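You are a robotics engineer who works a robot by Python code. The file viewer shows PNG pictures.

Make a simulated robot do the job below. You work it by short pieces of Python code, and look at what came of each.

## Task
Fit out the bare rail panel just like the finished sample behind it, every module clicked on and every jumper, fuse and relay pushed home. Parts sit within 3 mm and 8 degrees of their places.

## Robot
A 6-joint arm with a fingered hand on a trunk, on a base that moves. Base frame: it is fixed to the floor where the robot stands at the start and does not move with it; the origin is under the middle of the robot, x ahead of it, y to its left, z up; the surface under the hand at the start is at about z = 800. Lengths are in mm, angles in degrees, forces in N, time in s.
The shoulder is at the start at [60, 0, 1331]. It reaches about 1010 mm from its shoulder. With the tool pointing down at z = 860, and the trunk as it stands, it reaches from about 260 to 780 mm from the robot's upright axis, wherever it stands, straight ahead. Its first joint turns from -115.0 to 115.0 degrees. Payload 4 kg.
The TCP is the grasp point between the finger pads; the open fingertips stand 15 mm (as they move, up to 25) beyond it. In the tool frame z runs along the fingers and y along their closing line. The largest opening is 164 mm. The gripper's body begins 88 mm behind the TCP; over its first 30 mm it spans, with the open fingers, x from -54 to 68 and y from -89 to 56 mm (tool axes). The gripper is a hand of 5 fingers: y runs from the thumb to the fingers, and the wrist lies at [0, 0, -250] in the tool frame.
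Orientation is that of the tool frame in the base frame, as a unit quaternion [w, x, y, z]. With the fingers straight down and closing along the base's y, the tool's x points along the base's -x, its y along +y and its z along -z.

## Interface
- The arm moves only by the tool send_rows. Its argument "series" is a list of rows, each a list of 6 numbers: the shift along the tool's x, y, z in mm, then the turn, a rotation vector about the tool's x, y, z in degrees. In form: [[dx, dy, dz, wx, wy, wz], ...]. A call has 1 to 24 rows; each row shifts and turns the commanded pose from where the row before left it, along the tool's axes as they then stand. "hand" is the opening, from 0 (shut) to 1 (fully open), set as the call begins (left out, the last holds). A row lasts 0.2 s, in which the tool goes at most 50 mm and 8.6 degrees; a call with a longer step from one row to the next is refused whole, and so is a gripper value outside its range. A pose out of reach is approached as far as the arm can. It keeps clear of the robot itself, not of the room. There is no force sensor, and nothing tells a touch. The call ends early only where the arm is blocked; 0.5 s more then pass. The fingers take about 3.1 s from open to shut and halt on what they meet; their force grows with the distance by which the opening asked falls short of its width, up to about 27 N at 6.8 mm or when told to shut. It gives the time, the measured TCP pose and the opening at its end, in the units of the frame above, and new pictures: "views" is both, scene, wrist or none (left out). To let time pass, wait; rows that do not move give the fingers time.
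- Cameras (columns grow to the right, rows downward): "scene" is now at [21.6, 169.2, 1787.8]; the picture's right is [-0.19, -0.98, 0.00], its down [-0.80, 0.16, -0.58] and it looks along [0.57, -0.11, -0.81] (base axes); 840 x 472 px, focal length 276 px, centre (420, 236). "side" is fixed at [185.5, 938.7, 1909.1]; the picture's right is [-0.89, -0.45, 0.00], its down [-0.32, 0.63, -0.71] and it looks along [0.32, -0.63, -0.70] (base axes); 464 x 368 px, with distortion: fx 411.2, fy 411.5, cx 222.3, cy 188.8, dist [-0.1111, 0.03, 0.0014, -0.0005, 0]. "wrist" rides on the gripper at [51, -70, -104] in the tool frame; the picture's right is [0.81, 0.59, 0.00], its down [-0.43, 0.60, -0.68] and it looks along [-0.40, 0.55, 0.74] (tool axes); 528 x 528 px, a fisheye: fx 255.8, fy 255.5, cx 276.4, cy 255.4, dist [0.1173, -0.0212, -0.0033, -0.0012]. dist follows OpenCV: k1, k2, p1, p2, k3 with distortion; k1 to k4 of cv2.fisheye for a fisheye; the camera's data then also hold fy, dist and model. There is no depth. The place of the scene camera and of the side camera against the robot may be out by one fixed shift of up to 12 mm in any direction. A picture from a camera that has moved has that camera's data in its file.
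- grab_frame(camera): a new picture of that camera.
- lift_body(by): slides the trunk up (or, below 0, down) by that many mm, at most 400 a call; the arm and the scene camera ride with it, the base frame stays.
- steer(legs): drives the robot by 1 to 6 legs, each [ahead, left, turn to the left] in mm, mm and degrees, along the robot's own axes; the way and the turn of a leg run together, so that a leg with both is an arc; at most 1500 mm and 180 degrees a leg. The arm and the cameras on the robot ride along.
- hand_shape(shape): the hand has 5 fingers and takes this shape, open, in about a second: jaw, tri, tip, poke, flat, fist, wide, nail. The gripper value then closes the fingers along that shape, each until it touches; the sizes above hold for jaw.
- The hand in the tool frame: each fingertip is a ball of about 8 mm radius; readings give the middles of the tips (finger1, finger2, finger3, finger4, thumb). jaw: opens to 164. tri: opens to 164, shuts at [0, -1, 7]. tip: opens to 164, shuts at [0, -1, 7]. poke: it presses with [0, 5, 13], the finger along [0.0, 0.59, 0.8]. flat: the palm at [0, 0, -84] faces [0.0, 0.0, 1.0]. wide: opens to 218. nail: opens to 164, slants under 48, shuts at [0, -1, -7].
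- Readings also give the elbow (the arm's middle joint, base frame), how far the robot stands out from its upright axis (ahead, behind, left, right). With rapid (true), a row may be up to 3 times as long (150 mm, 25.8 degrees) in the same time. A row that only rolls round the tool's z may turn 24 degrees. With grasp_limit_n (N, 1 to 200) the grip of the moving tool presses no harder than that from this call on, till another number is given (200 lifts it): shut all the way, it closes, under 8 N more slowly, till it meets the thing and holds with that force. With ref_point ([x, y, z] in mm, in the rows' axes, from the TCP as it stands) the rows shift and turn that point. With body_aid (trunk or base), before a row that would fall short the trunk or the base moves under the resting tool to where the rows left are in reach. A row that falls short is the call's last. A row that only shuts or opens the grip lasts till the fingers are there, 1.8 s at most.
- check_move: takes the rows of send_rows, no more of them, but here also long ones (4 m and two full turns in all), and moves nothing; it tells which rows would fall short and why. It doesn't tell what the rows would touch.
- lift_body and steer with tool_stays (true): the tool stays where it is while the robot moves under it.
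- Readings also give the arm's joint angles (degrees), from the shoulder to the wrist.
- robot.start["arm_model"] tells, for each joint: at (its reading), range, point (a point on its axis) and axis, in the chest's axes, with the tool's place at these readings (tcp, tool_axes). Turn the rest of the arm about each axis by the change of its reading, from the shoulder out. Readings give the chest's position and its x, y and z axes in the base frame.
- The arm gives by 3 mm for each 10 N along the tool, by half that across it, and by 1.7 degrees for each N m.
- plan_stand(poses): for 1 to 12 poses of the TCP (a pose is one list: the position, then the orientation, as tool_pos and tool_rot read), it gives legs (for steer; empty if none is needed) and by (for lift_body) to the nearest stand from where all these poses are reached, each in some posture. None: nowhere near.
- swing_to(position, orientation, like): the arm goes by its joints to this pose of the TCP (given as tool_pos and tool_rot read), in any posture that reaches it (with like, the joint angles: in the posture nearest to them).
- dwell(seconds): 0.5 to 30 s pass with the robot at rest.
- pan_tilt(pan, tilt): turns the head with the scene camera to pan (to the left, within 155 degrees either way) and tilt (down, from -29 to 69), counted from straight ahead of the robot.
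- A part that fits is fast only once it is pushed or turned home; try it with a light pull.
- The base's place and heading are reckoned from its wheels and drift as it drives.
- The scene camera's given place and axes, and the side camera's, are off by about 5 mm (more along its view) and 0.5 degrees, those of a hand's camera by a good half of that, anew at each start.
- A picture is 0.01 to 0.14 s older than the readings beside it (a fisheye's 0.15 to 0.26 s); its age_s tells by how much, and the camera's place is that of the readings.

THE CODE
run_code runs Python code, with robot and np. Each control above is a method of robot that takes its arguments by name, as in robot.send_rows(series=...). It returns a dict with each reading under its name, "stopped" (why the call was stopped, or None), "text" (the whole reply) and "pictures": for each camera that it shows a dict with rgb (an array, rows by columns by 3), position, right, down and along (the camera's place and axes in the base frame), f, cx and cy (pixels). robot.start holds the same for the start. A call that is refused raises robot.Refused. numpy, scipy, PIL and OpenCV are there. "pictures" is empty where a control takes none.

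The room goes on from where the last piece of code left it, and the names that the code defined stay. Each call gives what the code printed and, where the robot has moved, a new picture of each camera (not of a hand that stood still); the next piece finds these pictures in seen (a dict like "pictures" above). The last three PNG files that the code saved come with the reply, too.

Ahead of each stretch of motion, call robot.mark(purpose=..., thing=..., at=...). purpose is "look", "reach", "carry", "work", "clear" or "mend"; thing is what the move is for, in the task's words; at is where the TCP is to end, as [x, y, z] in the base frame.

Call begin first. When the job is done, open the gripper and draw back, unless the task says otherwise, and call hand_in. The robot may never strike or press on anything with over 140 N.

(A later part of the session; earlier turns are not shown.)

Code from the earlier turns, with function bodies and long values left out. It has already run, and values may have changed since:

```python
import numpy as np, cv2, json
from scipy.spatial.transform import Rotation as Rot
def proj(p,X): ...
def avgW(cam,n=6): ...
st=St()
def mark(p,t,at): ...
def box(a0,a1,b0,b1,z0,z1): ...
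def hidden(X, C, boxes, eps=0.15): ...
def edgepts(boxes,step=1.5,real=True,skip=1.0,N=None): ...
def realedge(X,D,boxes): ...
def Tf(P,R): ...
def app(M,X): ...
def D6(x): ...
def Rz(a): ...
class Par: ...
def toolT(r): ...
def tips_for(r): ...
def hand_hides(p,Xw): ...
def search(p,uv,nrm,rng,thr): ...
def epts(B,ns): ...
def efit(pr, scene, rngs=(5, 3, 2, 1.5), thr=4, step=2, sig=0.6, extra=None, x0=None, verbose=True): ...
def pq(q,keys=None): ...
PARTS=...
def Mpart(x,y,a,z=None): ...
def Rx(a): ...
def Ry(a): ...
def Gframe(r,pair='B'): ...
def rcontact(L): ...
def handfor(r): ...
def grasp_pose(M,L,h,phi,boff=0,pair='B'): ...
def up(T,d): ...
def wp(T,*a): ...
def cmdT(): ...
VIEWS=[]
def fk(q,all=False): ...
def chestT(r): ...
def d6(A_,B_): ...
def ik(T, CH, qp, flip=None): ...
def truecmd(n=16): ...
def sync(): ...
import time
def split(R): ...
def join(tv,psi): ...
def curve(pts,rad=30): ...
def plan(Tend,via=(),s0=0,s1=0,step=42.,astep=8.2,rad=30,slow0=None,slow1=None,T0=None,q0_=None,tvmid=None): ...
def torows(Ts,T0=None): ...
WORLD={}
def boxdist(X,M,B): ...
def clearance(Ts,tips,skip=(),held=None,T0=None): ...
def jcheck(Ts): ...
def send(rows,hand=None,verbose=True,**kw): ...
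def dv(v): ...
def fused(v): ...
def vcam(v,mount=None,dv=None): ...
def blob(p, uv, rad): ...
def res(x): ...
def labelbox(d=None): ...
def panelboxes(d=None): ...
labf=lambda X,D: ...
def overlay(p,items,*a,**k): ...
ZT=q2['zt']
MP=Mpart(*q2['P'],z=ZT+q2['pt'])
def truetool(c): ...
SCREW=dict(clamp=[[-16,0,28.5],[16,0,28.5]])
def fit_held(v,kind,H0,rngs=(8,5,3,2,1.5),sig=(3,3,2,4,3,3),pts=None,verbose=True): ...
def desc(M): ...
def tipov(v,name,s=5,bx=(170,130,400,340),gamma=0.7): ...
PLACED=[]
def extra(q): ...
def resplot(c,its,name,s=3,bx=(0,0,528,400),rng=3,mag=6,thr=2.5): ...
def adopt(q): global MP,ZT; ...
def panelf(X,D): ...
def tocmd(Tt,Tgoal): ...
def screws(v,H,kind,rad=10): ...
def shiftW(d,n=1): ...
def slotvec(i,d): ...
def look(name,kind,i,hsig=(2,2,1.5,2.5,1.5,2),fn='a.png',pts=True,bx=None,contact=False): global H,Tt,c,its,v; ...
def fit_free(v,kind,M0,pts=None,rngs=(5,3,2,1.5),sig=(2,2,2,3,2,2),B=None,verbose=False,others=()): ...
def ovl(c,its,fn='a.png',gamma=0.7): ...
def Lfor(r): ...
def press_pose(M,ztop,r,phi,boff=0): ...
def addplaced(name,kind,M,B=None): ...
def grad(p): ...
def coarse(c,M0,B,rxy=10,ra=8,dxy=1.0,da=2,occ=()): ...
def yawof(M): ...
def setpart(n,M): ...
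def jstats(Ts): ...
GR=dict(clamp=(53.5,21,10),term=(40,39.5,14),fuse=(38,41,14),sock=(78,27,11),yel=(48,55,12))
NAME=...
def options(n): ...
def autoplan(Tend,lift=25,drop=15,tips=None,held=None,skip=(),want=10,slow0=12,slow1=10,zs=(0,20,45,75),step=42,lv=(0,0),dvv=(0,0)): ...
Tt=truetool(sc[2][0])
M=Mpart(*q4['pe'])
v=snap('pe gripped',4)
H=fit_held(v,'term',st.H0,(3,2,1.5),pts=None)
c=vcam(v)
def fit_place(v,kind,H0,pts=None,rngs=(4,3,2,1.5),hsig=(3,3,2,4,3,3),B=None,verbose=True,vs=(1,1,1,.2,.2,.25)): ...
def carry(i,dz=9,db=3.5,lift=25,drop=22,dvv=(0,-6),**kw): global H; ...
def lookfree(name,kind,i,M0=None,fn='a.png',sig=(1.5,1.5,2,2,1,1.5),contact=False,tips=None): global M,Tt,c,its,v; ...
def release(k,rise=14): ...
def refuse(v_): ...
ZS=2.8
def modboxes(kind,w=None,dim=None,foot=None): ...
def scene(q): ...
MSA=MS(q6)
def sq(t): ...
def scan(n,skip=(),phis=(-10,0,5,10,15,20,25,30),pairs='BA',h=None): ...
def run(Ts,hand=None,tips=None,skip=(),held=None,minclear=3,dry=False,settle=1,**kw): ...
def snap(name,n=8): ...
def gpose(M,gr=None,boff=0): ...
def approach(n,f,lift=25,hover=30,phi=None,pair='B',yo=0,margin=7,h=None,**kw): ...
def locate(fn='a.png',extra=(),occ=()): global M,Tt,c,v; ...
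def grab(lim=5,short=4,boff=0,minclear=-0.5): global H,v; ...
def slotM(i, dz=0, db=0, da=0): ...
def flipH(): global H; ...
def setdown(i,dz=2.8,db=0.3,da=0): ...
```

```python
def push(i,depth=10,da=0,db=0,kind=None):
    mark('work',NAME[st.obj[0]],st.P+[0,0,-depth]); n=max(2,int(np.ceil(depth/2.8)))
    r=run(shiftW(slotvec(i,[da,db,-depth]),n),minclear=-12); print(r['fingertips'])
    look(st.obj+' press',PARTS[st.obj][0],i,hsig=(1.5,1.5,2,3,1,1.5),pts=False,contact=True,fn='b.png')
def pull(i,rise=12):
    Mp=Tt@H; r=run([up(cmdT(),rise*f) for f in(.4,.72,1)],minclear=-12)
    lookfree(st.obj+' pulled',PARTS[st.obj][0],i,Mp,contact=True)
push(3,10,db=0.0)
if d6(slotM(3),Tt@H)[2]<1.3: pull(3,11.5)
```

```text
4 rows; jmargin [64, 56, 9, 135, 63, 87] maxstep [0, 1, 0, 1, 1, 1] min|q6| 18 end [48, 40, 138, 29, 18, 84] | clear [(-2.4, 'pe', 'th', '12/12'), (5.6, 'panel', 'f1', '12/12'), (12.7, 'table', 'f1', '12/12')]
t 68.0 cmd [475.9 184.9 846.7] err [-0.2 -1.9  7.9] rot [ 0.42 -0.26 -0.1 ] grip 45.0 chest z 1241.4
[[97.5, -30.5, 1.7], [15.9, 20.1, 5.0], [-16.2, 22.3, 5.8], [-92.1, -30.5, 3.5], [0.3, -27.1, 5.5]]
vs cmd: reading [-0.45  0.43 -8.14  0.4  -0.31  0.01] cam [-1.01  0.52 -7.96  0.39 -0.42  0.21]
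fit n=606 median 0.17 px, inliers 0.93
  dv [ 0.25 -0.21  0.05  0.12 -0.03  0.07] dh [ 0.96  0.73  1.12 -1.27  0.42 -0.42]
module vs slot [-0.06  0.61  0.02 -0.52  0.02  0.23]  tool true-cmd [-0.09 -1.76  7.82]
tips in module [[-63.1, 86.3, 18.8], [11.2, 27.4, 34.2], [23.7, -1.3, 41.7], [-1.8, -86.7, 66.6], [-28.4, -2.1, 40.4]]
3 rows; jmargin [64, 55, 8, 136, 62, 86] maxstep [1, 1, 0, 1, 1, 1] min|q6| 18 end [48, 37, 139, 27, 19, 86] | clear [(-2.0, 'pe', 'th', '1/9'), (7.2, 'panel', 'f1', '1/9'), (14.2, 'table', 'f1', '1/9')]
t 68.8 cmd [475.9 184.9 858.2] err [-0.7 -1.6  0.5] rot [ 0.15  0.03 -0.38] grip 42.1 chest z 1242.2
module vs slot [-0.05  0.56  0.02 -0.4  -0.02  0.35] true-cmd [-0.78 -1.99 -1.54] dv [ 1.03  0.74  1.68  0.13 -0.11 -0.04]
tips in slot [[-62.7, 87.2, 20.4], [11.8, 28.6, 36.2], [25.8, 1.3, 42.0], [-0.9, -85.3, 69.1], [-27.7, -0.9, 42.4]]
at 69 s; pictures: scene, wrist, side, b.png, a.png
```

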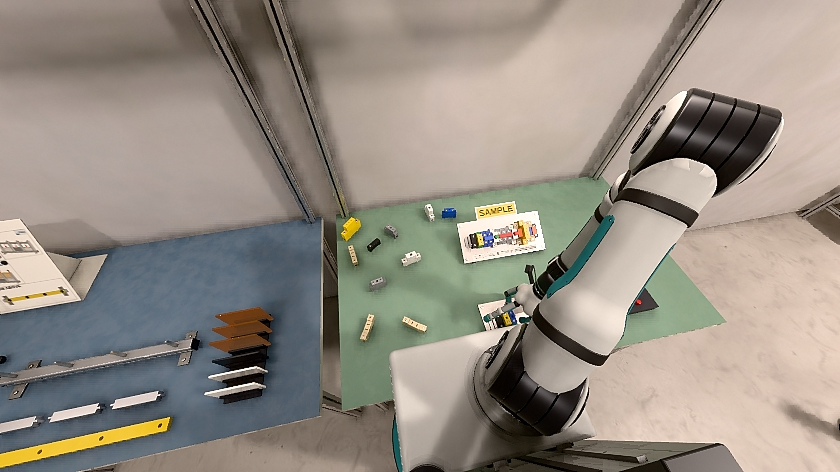

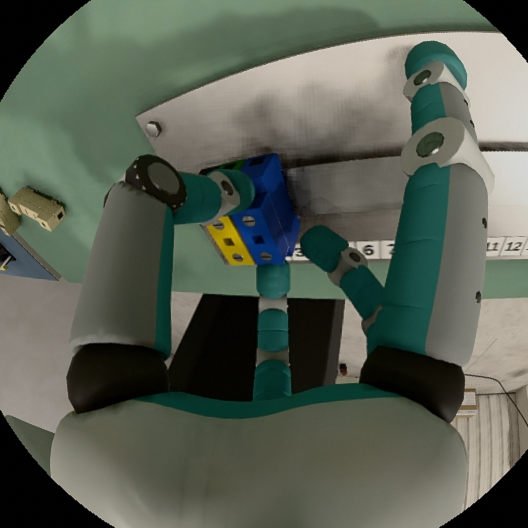

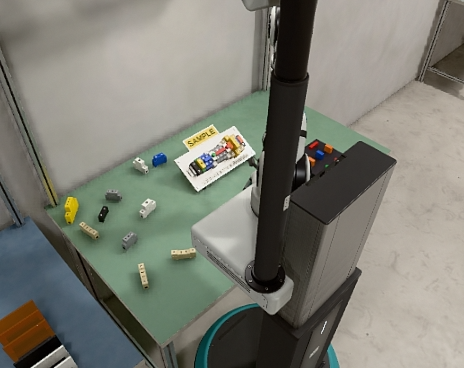

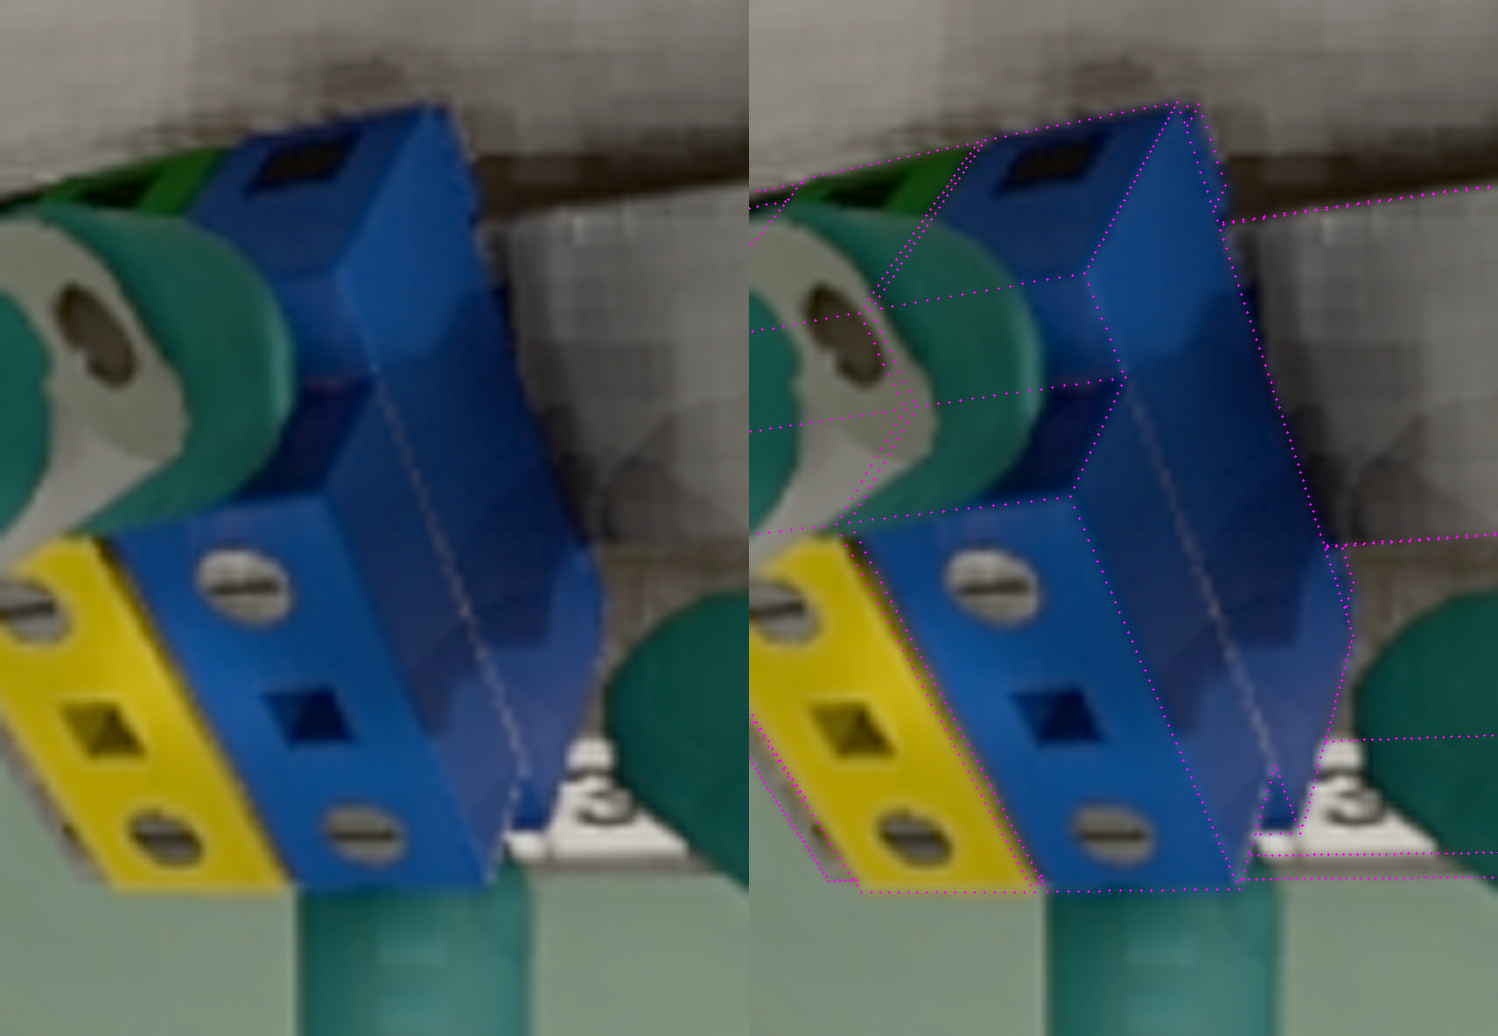

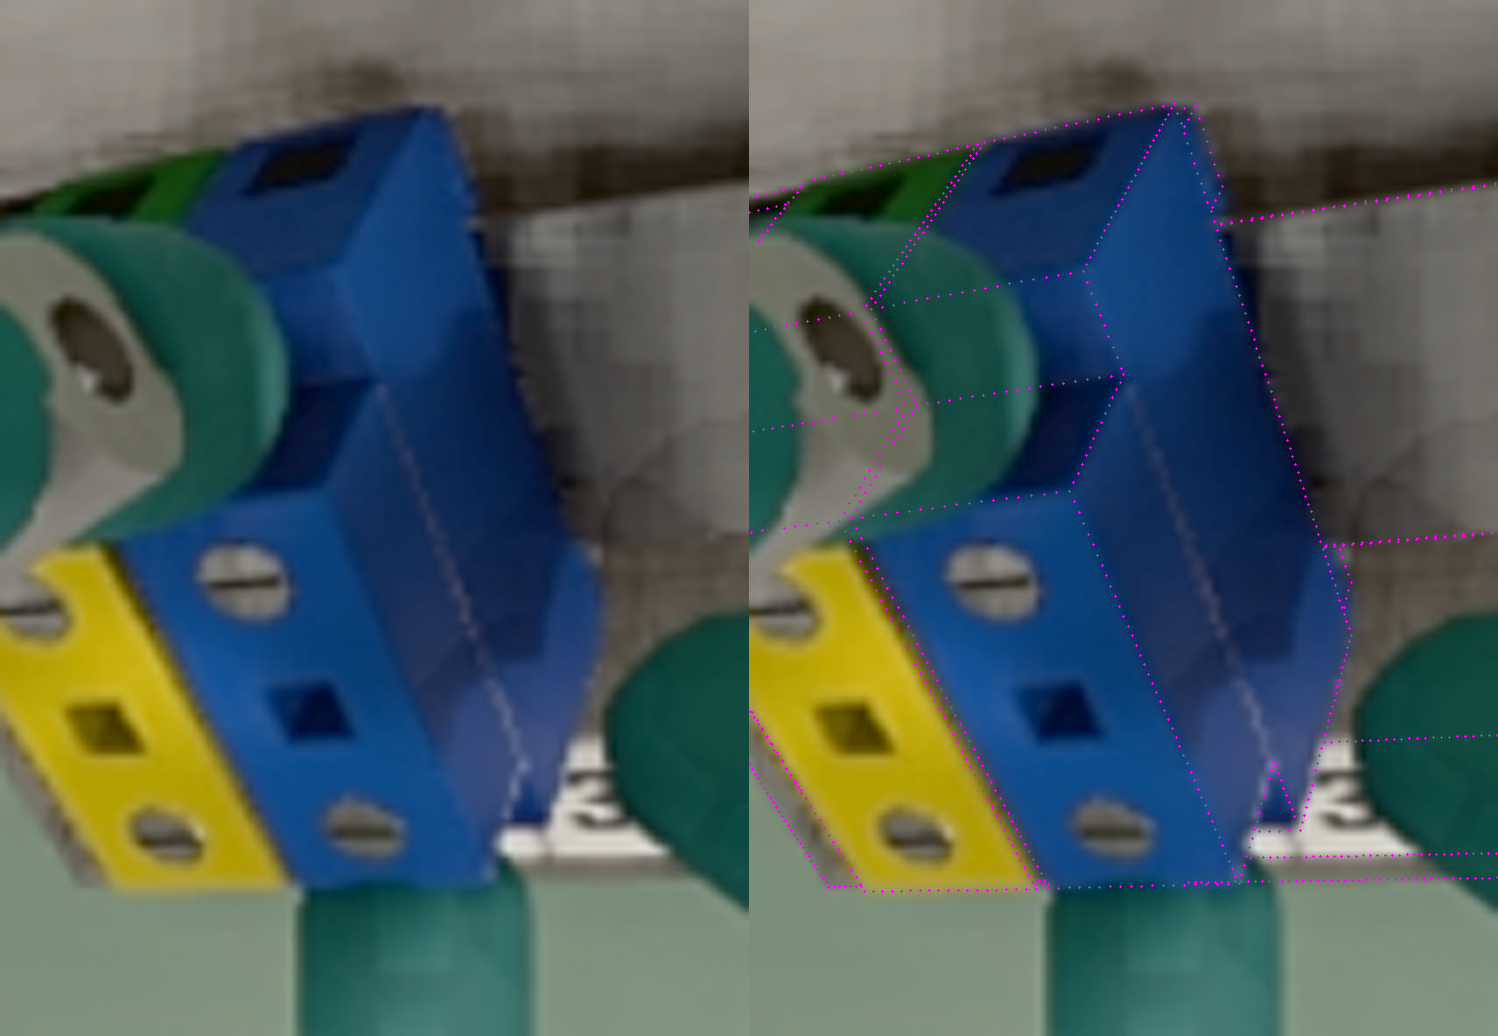

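```python
def done(i,k=None,M_=None):
    n=st.obj; k=PARTS[n][0]; d=d6(slotM(i),M if M_ is None else M_); addplaced(n,k,slotM(i,db=d[1]-np.radians(d[3])*15)); print('placed',n,np.round(d,2))
def opengrip():
    k=PARTS[st.obj][0]; mark('clear',NAME[st.obj[0]],st.P+[0,0,20]); ro=rcontact(st.gr[0])+6
    return send([[0]*6],hand=handfor(ro),verbose=False)
done(3); opengrip()
approach('b2',0,lift=22,phi=8,pair='A',yo=-3,hover=55,margin=6,drop=25,want=9,zs=(20,45,75,110))
locate(occ=[WORLD['sample']]); overlay(c,[(MSA,WORLD['sample'][1][:1]),(M,modboxes('term')),WORLD['w2'],(Tf([1052,0,ZT],np.eye(3)),[box(0,1,-300,720,0,1)])],'b.png',2,bx=(0,0,528,420))
```

```text
placed b1 [-0.05  0.56  0.02 -0.4  -0.02  0.35]
plan (45, 0, 0, 0) mid clearance 11.7
29 rows; jmargin [65, 48, 8, 139, 12, 84] maxstep [3, 4, 7, 2, 3, 7] min|q6| 19 end [8, 72, 47, 1, 68, -68] | clear [(3.9, 'b1', 'f3', '1/87'), (4.7, 'pe', 'f3', '1/87'), (9.9, 'wall', 'f4', '87/87')]
t 77.8 cmd [954.7 259.7 900.9] err [ 0.9 -1.8  0.2] rot [-0.06 -0.14 -0.14] grip 56.9 chest z 1242.6
vs cmd: reading [-1.65 -1.17 -0.38 -0.04 -0.14  0.14] cam [-0.61 -1.26 -0.42 -0.27 -0.22  0.17]
fit n=143 median 0.16 px, inliers 0.95
vs expected [ 3.4   0.53 -0.55  0.    0.    2.31] z -0.55
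at 78 s; pictures: scene, wrist, side, a.png, b.png
```

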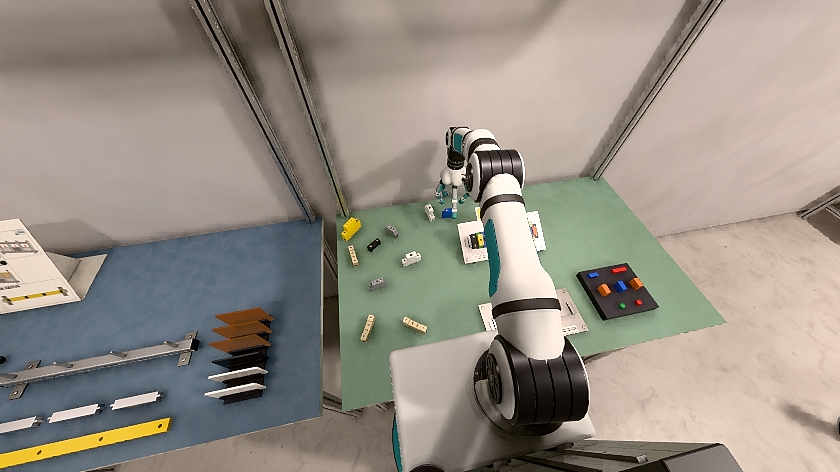

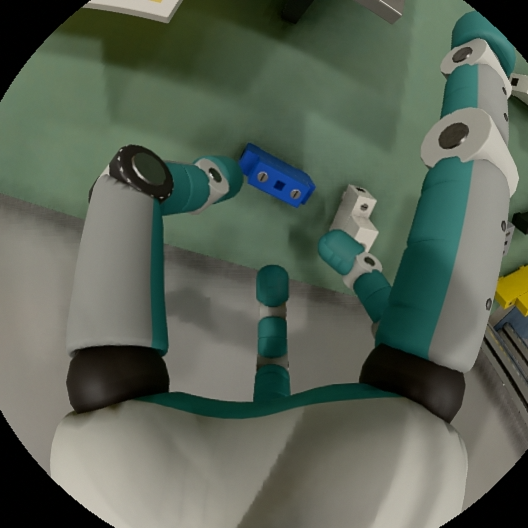

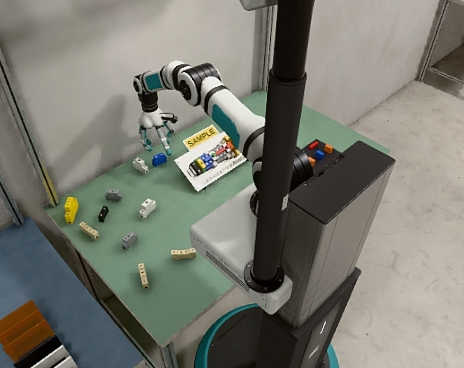

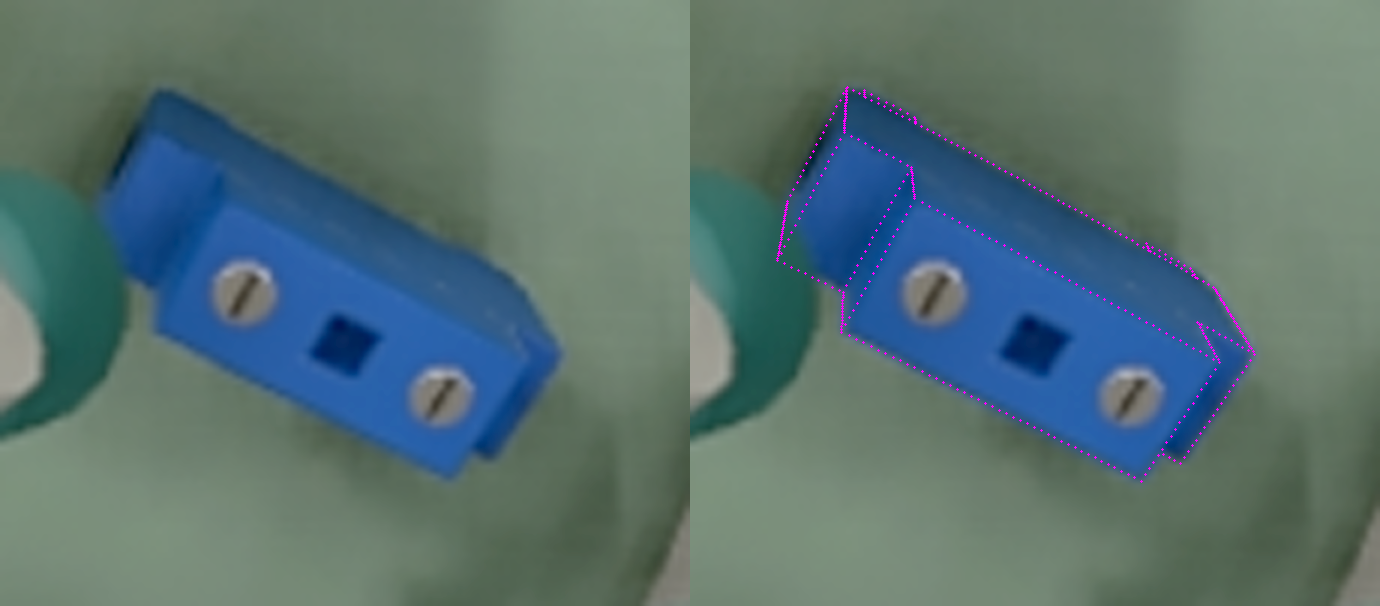

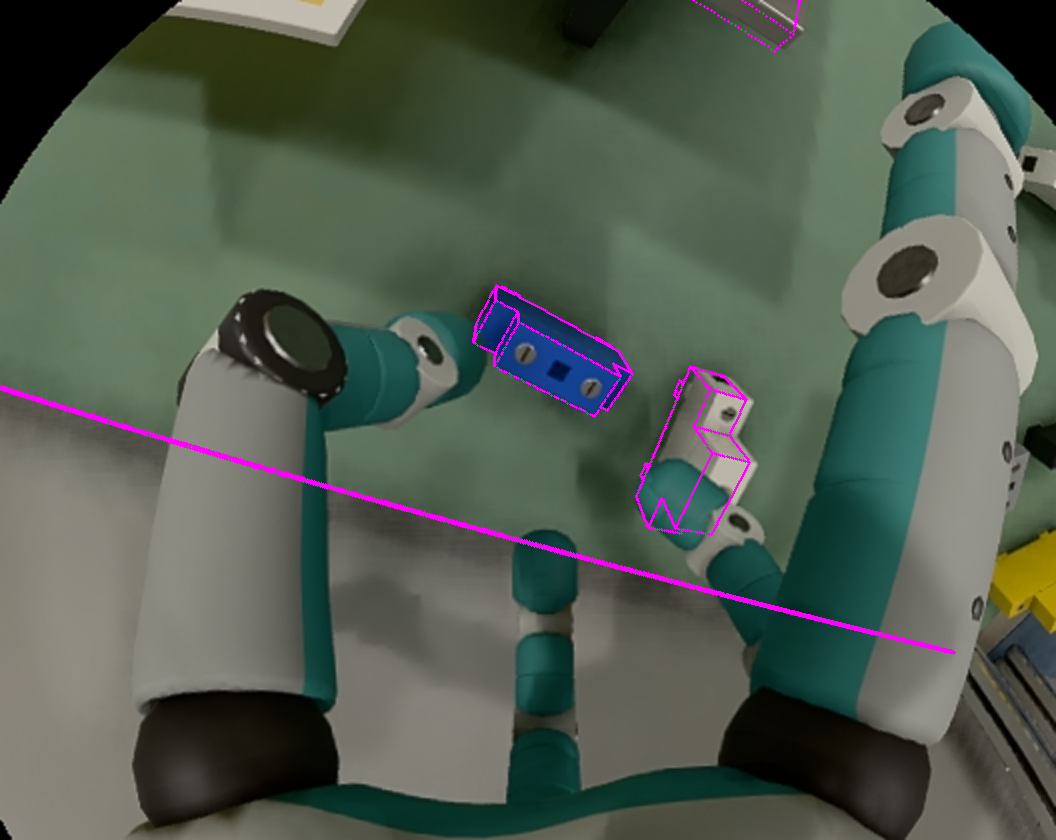

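```python
st.yo=-4
grab()
flipH()
carry(4,lift=70,dz=9,db=3.5,want=8,zs=(20,45,75,110))
look('b2 over slot','term',4,hsig=(2,2,.7,3,1,2),pts=False)
```

```text
to grasp [-4.7  6.2 55.   0.3  0.1 -1.4]
5 rows; jmargin [105, 76, 40, 163, 13, 103] maxstep [1, 2, 2, 0, 0, 0] min|q6| 67 end [7, 79, 42, 0, 67, -69] | clear [(2.4, 'b2', 'th', '15/15'), (7.8, 'wall', 'f4', '9/15'), (8.8, 'sample', 'f1', '11/15')]
t 79.2 cmd [954.4 264.3 845.6] err [-0.6 -1.6  0.7] rot [-0.02 -0.01 -0.1 ] grip 56.9 chest z 1242.6
grip 41.5 [[103.5, -33.7, -2.1], [15.7, 22.9, 5.5], [-14.0, 19.4, 5.5], [-102.1, -33.0, -1.6], [0.1, -26.6, 5.2]]
in hand vs plan [ 0.8 -3.3 -0.6 -4.6 -0.3 -0.7]
plan (110, 0, 0, 1) mid clearance 16.3
22 rows; jmargin [61, 35, 5, 136, 12, 103] maxstep [5, 7, 10, 5, 5, 4] min|q6| 17 end [51, 35, 139, 28, 17, -58] | clear [(2.9, 'table', 'held', '1/66'), (3.4, 'b1', 'held', '66/66'), (4.2, 'panel', 'held', '66/66')]
t 86.1 cmd [471.7 160.1 865. ] err [-0.1 -1.3 -0. ] rot [0.02 0.22 0.01] grip 41.7 chest z 1241.4
[[92.7, -30.0, 3.2], [15.4, 22.3, 5.9], [-14.0, 19.4, 5.5], [-97.7, -31.3, 1.7], [-0.5, -26.9, 6.2]]
vs cmd: reading [-1.23  0.35 -0.27  0.21 -0.07  0.04] cam [ 0.33 -1.12 -0.76  0.03 -0.02 -0.02]
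fit n=917 median 0.36 px, inliers 0.74
  dv [-0.72 -0.94 -1.53  0.46 -0.23  0.37] dh [ 0.65  0.35 -0.47  0.16  0.31 -0.55]
module vs slot [ 2.39  4.87 10.19  0.21 -0.38 -0.77]  tool true-cmd [-1.44 -0.86  1.67]
tips in module [[-4.6, -85.6, 64.5], [-25.9, 2.4, 41.7], [-12.8, 28.3, 36.4], [64.4, 87.9, 27.2], [25.7, -0.2, 42.3]]
at 86 s; pictures: scene, wrist, side, b.png, a.png
```

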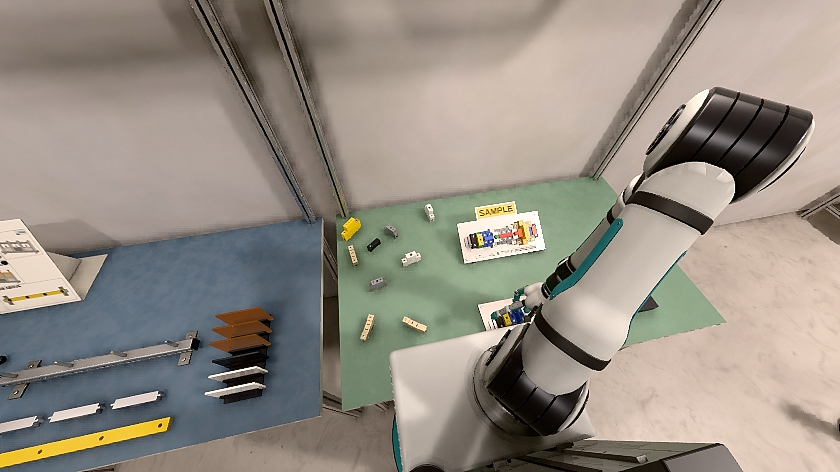

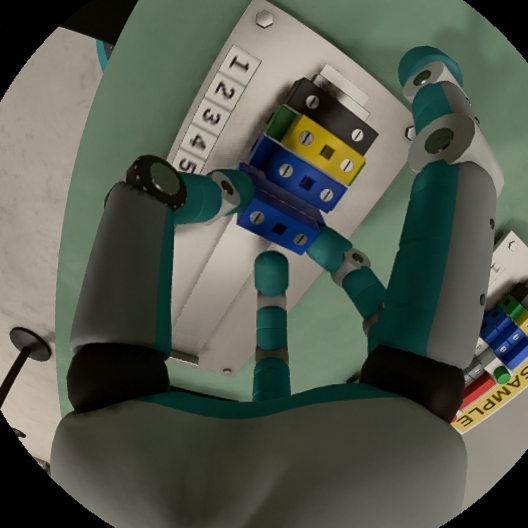

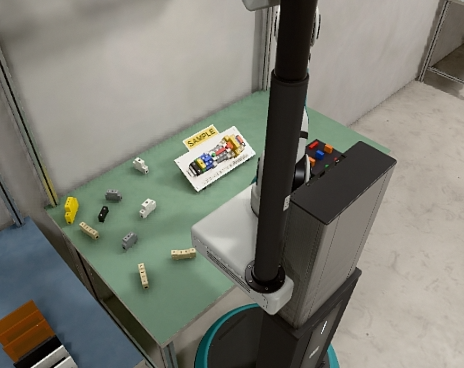

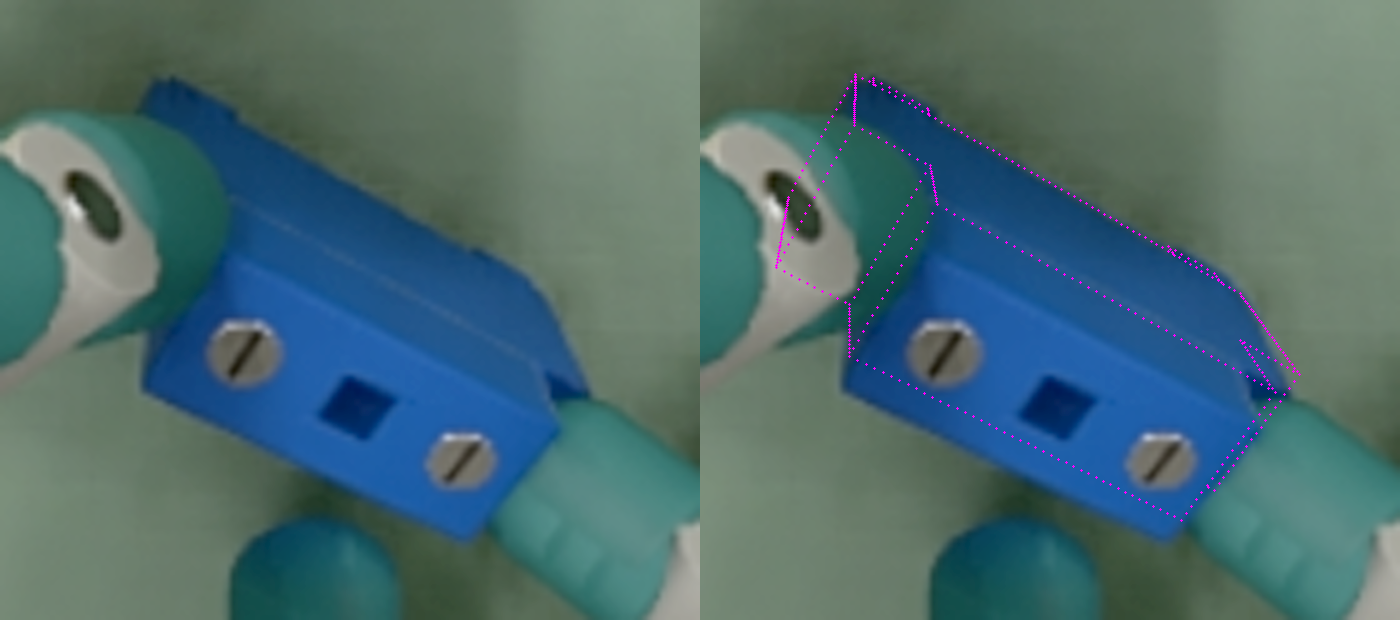

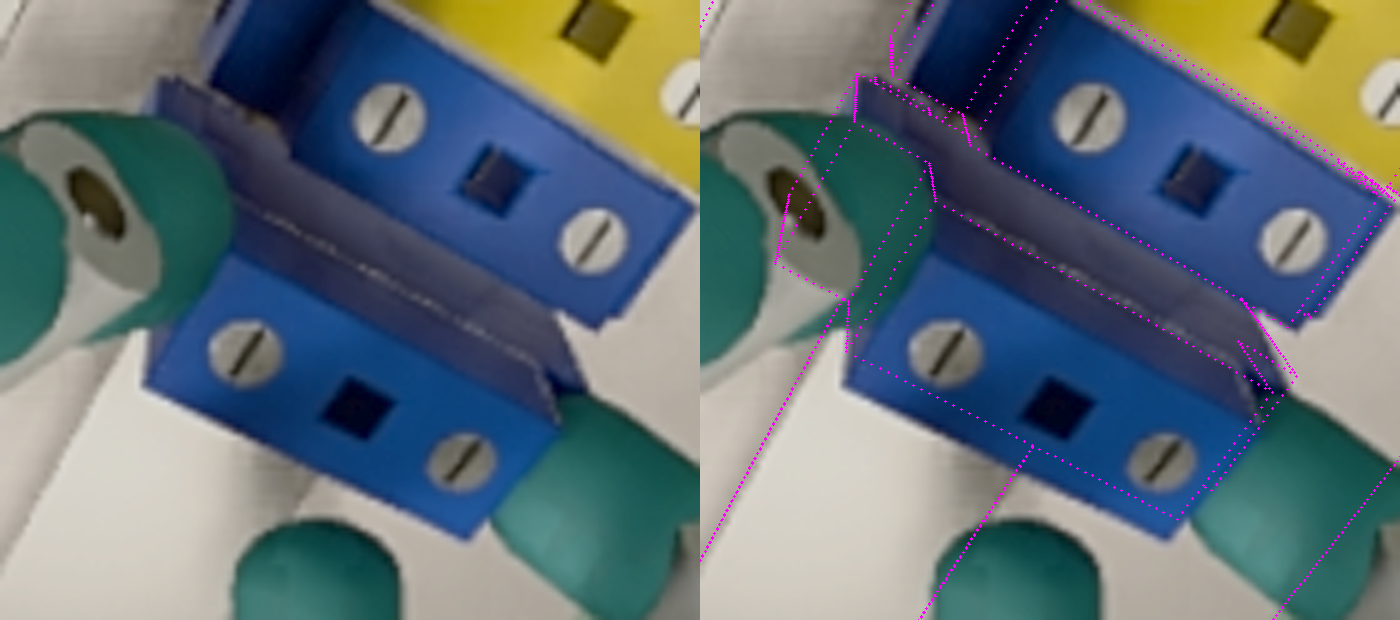

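```python
SCREW['term']=[[-13.1,0,46.],[13.1,0,46.]]
pts=np.array([blob(v,(302,239.5),10),blob(v,(257.5,218),11)]); print(pts)
H0=st.H0@Tf([0,0,0],Rz(180)); off=Tf([0,0,40],np.eye(3))
best=[]
for roll in(-12,-8,-4,0,4):
    Hs=H0@off@Tf([0,0,0],Rx(roll))@np.linalg.inv(off)
    out=fit_place(v,'term',Hs,pts,hsig=(3,3,1.5,2,1.5,3),rngs=(3,2,1.5)); print(roll,np.round(d6(slotM(4),out[1]@out[0]),2)); best.append(out)
H,Tt,c,its=best[1]; ovl(c,its); resplot(c,its,'b.png',4,(160,0,440,290))
print('tips in module',np.round(app(np.linalg.inv(H),np.array(st.r['fingertips'])),1).tolist())
```

```text
[[300.7742348  242.49776209]
 [255.36270927 216.16806852]]
fit n=857 median 0.47 px, inliers 0.67
  dv [-0.68  0.03 -0.13  0.47  0.05  0.37] dh [ 0.35  0.21  4.73  3.02  3.34 -1.72]
-12 [ -0.28  -3.63  15.62 -13.79   2.15  -1.85]
fit n=850 median 0.47 px, inliers 0.67
  dv [-0.67  0.08 -0.1   0.48  0.05  0.38] dh [ 0.41  0.66  4.83  1.04  3.5  -1.17]
-8 [ -0.4   -2.13  15.38 -11.78   2.43  -1.21]
fit n=848 median 0.45 px, inliers 0.68
  dv [-0.68  0.02 -0.14  0.47  0.06  0.37] dh [ 0.24  1.66  4.3   0.97  3.18 -2.19]
-4 [-0.3   1.18 14.38 -7.83  2.12 -2.04]
fit n=850 median 0.46 px, inliers 0.69
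  dv [-0.68  0.03 -0.13  0.47  0.05  0.37] dh [ 0.3   2.18  4.18 -0.07  2.38 -2.83]
0 [ 0.29  3.44 14.11 -4.87  1.37 -2.51]
fit n=858 median 0.47 px, inliers 0.67
  dv [-0.68  0.05 -0.12  0.47  0.06  0.38] dh [ 0.4   2.8   4.46 -0.08  3.23 -2.2 ]
4 [-0.27  6.55 14.42 -0.9   2.36 -1.78]
tips in module [[-4.7, -88.9, 40.5], [-26.0, 1.8, 35.1], [-12.9, 28.3, 35.7], [64.0, 88.6, 42.4], [25.6, -0.8, 37.5]]
at 86 s; pictures: a.png, b.png
```

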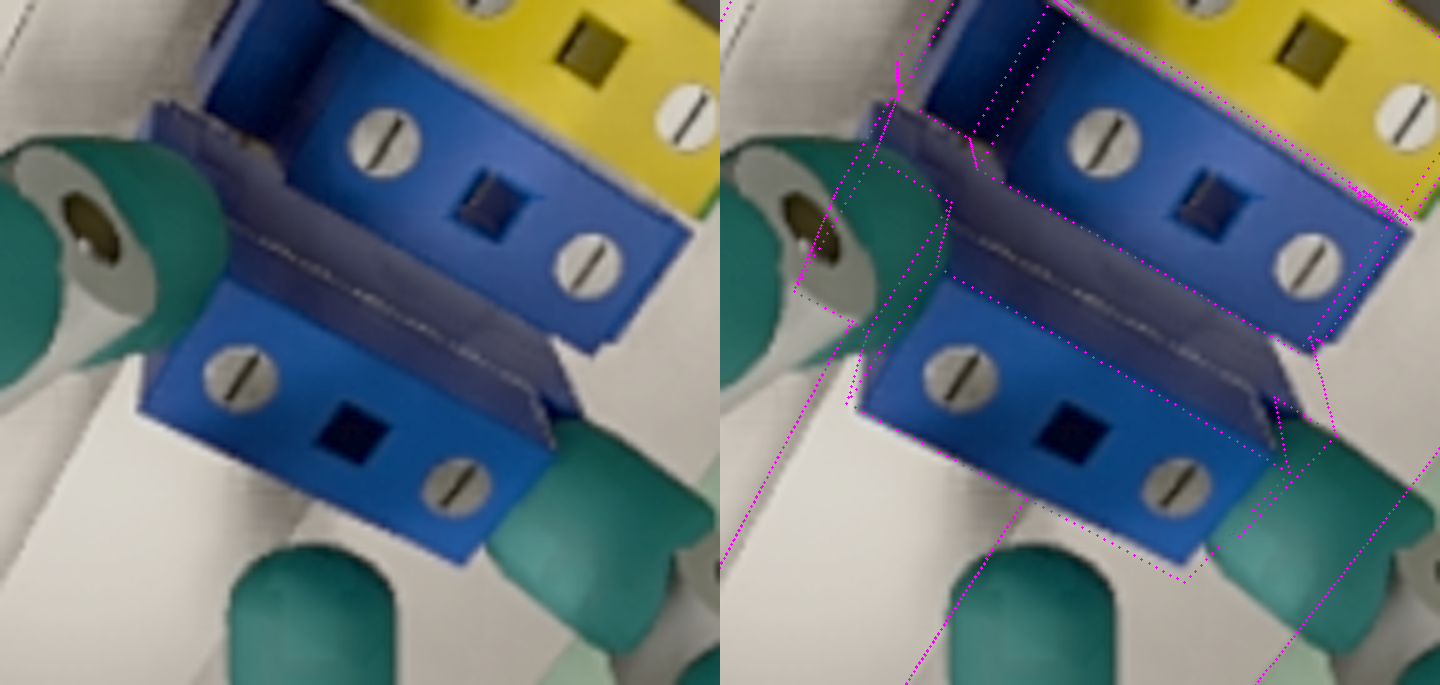

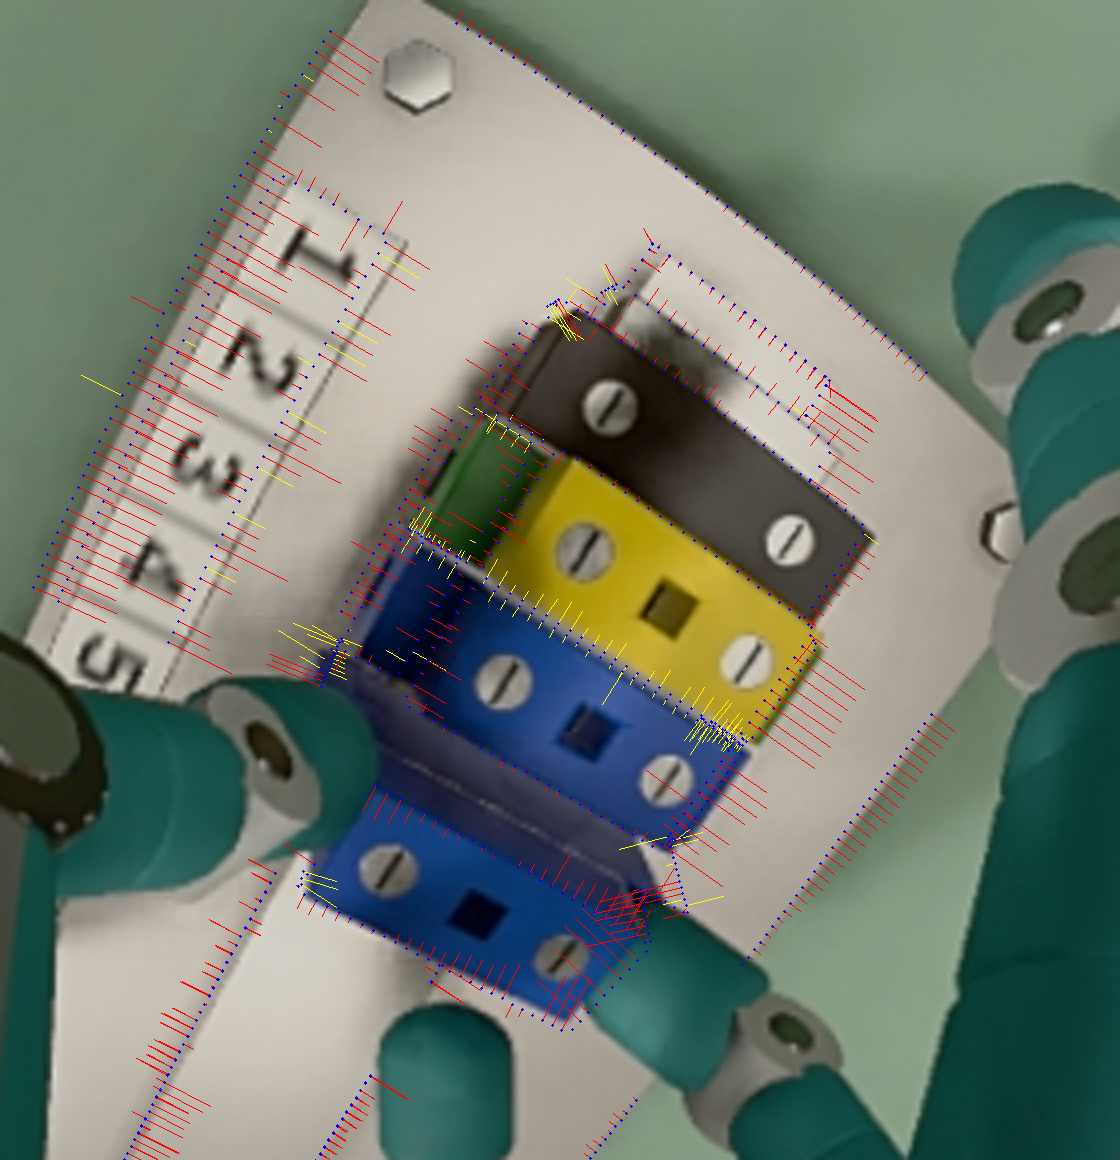

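```python
def vispts(c,items,occ=(),step=2.0):
    XX=[];DD=[]
    for it in items:
        M_,B=it[:2]; X,D,_=edgepts(B,step); ok=realedge(X,D,B); Xw=app(M_,X)
        if len(it)>2: ok&=it[2](X,D)
        for o in list(items)+list(occ): Mi=np.linalg.inv(o[0]); ok&=~hidden(app(Mi,Xw),app(Mi,c['position']),o[1])
        ok&=~hand_hides(c,Xw); U=proj(c,Xw); ok&=(U>4).all(1)&(U<523).all(1)&(np.hypot(U[:,0]-276,U[:,1]-255)<300)
        XX.append(Xw[ok]); DD.append((D@M_[:3,:3].T)[ok])
    return np.vstack(XX),np.vstack(DD)
def escore(c,Xs,Ds):
    # Xs, Ds: (m,n,3)
    U=proj(c,Xs); tg=proj(c,Xs+.2*Ds)-U; ln=np.linalg.norm(tg,axis=2); tg/=np.maximum(ln,1e-9)[...,None]; U=U.astype(np.float32)
    gx=cv2.remap(c['gx'],U[...,0],U[...,1],cv2.INTER_LINEAR); gy=cv2.remap(c['gy'],U[...,0],U[...,1],cv2.INTER_LINEAR)
    m=np.linalg.norm(-gx*tg[...,1,None]+gy*tg[...,0,None],axis=2); return (np.sqrt(np.minimum(m,20))*ln).sum(1)/ln.sum(1)
def fixeditems(): return [(MP,panelboxes(),panelf),(MP,labelbox(),labf)]+[(p[2],p[3]) for p in PLACED]
def coarse_view(v,occ=(),rng=4):
    vcam(v); grad(v); c=vcam(v); X,D=vispts(c,fixeditems(),occ,3.0); g=np.arange(-rng,rng+.01,.5)
    G=np.stack(np.meshgrid(g,g,[-2,-1,0,1,2.]),-1).reshape(-1,3); s_=escore(c,X[None]-G[:,None],np.broadcast_to(D,(len(G),)+D.shape))-0.004*(G**2).sum(1)
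    return np.r_[v['Tf'][:3,:3].T@G[s_.argmax()],0,0,0]
def coarse_obj(c,M0,B,piv,grids,occ=(),pen=0.002):
    X,D=vispts(c,[(M0,B)],occ,2.0); Mi=np.linalg.inv(M0); Xl=app(Mi,X)-piv; Dl=D@M0[:3,:3]
    G=np.stack(np.meshgrid(*grids),-1).reshape(-1,6); S_=[]
    for k in range(0,len(G),3000):
        g=G[k:k+3000]; R=Rot.from_rotvec(np.radians(g[:,3:])).as_matrix()
        S_.append(escore(c,app(M0,np.einsum('mij,nj->mni',R,Xl)+piv+g[:,None,:3]),np.einsum('mij,nj->mni',R,Dl)@M0[:3,:3].T))
    s_=np.concatenate(S_)-pen*((G[:,:3]**2).sum(1)+0.15*(G[:,3:]**2).sum(1)); g=G[s_.argmax()]
    return M0@Tf(piv,np.eye(3))@D6(g)@Tf(-piv,np.eye(3)),g
AR=lambda r,s:np.arange(-r,r+.01,s)
def fit_place(v,kind,H0,pts=None,rngs=(2.5,2,1.5),hsig=(3,3,2,4,3,3),B=None,verbose=True,vs=(1.2,1.2,1.2,.2,.2,.25),wide=True):
    B=modboxes(kind) if B is None else B; piv=np.array([0,0,GR[kind][1] if kind in GR else 0.]); off=Tf(piv,np.eye(3)); offi=np.linalg.inv(off)
    c=vcam(v); dv0=coarse_view(v,[(truetool(c)@H0,B)]); c=vcam(v,dv=dv0); Tt=truetool(c); fixed=fixeditems()
    M0,g=coarse_obj(c,Tt@H0,B,piv,[AR(3,1),AR(4,1),AR(1.5,1.5),AR(8,2),[0],AR(3,1.5)] if wide else [AR(2,1),AR(2,1),AR(3,1),AR(4,2),[0],[0]],occ=fixed[2:])
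    pr=Par(); pr.add('v',np.zeros(6),vs); pr.add('h',g*[1,1,.3,1,1,1],hsig); Hq=lambda q:H0@off@D6(q['h'])@offi
    def scene(q):
        c=vcam(v,dv=q['v']); return [(c,[(truetool(c)@Hq(q),B)]+fixed,[])]
    q=efit(pr,scene,rngs,thr=2.5,step=2.5,x0=np.r_[dv0,g])
    print('  dv',np.round(q['v'],2),'dh',np.round(q['h'],2),'coarse',g)
    c,its,_=scene(q)[0]; v['dv']=q['v']; v['H']=Hq(q); v['kind']=kind
    return Hq(q),truetool(c),c,its
def fit_held(v,kind,H0,rngs=(2.5,2,1.5),sig=(3,3,2,4,3,3),pts=None,verbose=True,B=None):
    vcam(v); grad(v); c=vcam(v); Tt=truetool(c); B=modboxes(kind) if B is None else B; piv=np.array([0,0,GR[kind][1] if kind in GR else 0.]); off=Tf(piv,np.eye(3)); offi=np.linalg.inv(off)
    M0,g=coarse_obj(c,Tt@H0,B,piv,[AR(5,1),AR(6,1),[0],AR(10,2),[0],AR(4,2)])
    pr=Par(); pr.add('h',g,sig); Hq=lambda q:H0@off@D6(q['h'])@offi
    q=efit(pr,lambda q:[(c,[(Tt@Hq(q),B)],[])],rngs,thr=2.5); print('  dh',np.round(q['h'],2)); return Hq(q)
vg=VIEWS[-2]; Hg=fit_held(vg,'term',H0,sig=(3,2,1,3,1,3)); cg=vcam(vg); ovl(cg,[(truetool(cg)@Hg,modboxes('term'))],'c.png')
H,Tt,c,its=fit_place(v,'term',Hg,hsig=(2,2,.7,3,1,2)); print(np.round(d6(slotM(4),Tt@H),2),'true-cmd',np.round(Tt[:3,3]-st.P,2))
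ovl(c,its); resplot(c,its,'b.png',4,(160,0,440,290))
print('tips in module',np.round(app(np.linalg.inv(H),np.array(st.r['fingertips'])),1).tolist())
```

```text
fit n=136 median 0.12 px, inliers 0.90
  dh [-1.44  3.32 -0.13 -1.13 -0.81 -0.61]
fit n=985 median 0.26 px, inliers 0.91
  dv [-1.38 -2.43 -1.82 -0.09  0.03 -0.09] dh [ 0.26  0.58 -0.77 -1.41 -0.57 -0.46] coarse [ 1.  0.  0. -2.  0.  0.]
[ 3.65  3.23 10.74 -7.12 -1.72 -0.25] true-cmd [-3.07 -0.99  1.94]
tips in module [[-3.0, -91.4, 53.2], [-24.6, -1.2, 42.6], [-11.4, 25.2, 40.0], [65.7, 85.4, 35.7], [27.0, -3.9, 40.9]]
at 86 s; pictures: c.png, a.png, b.png
```

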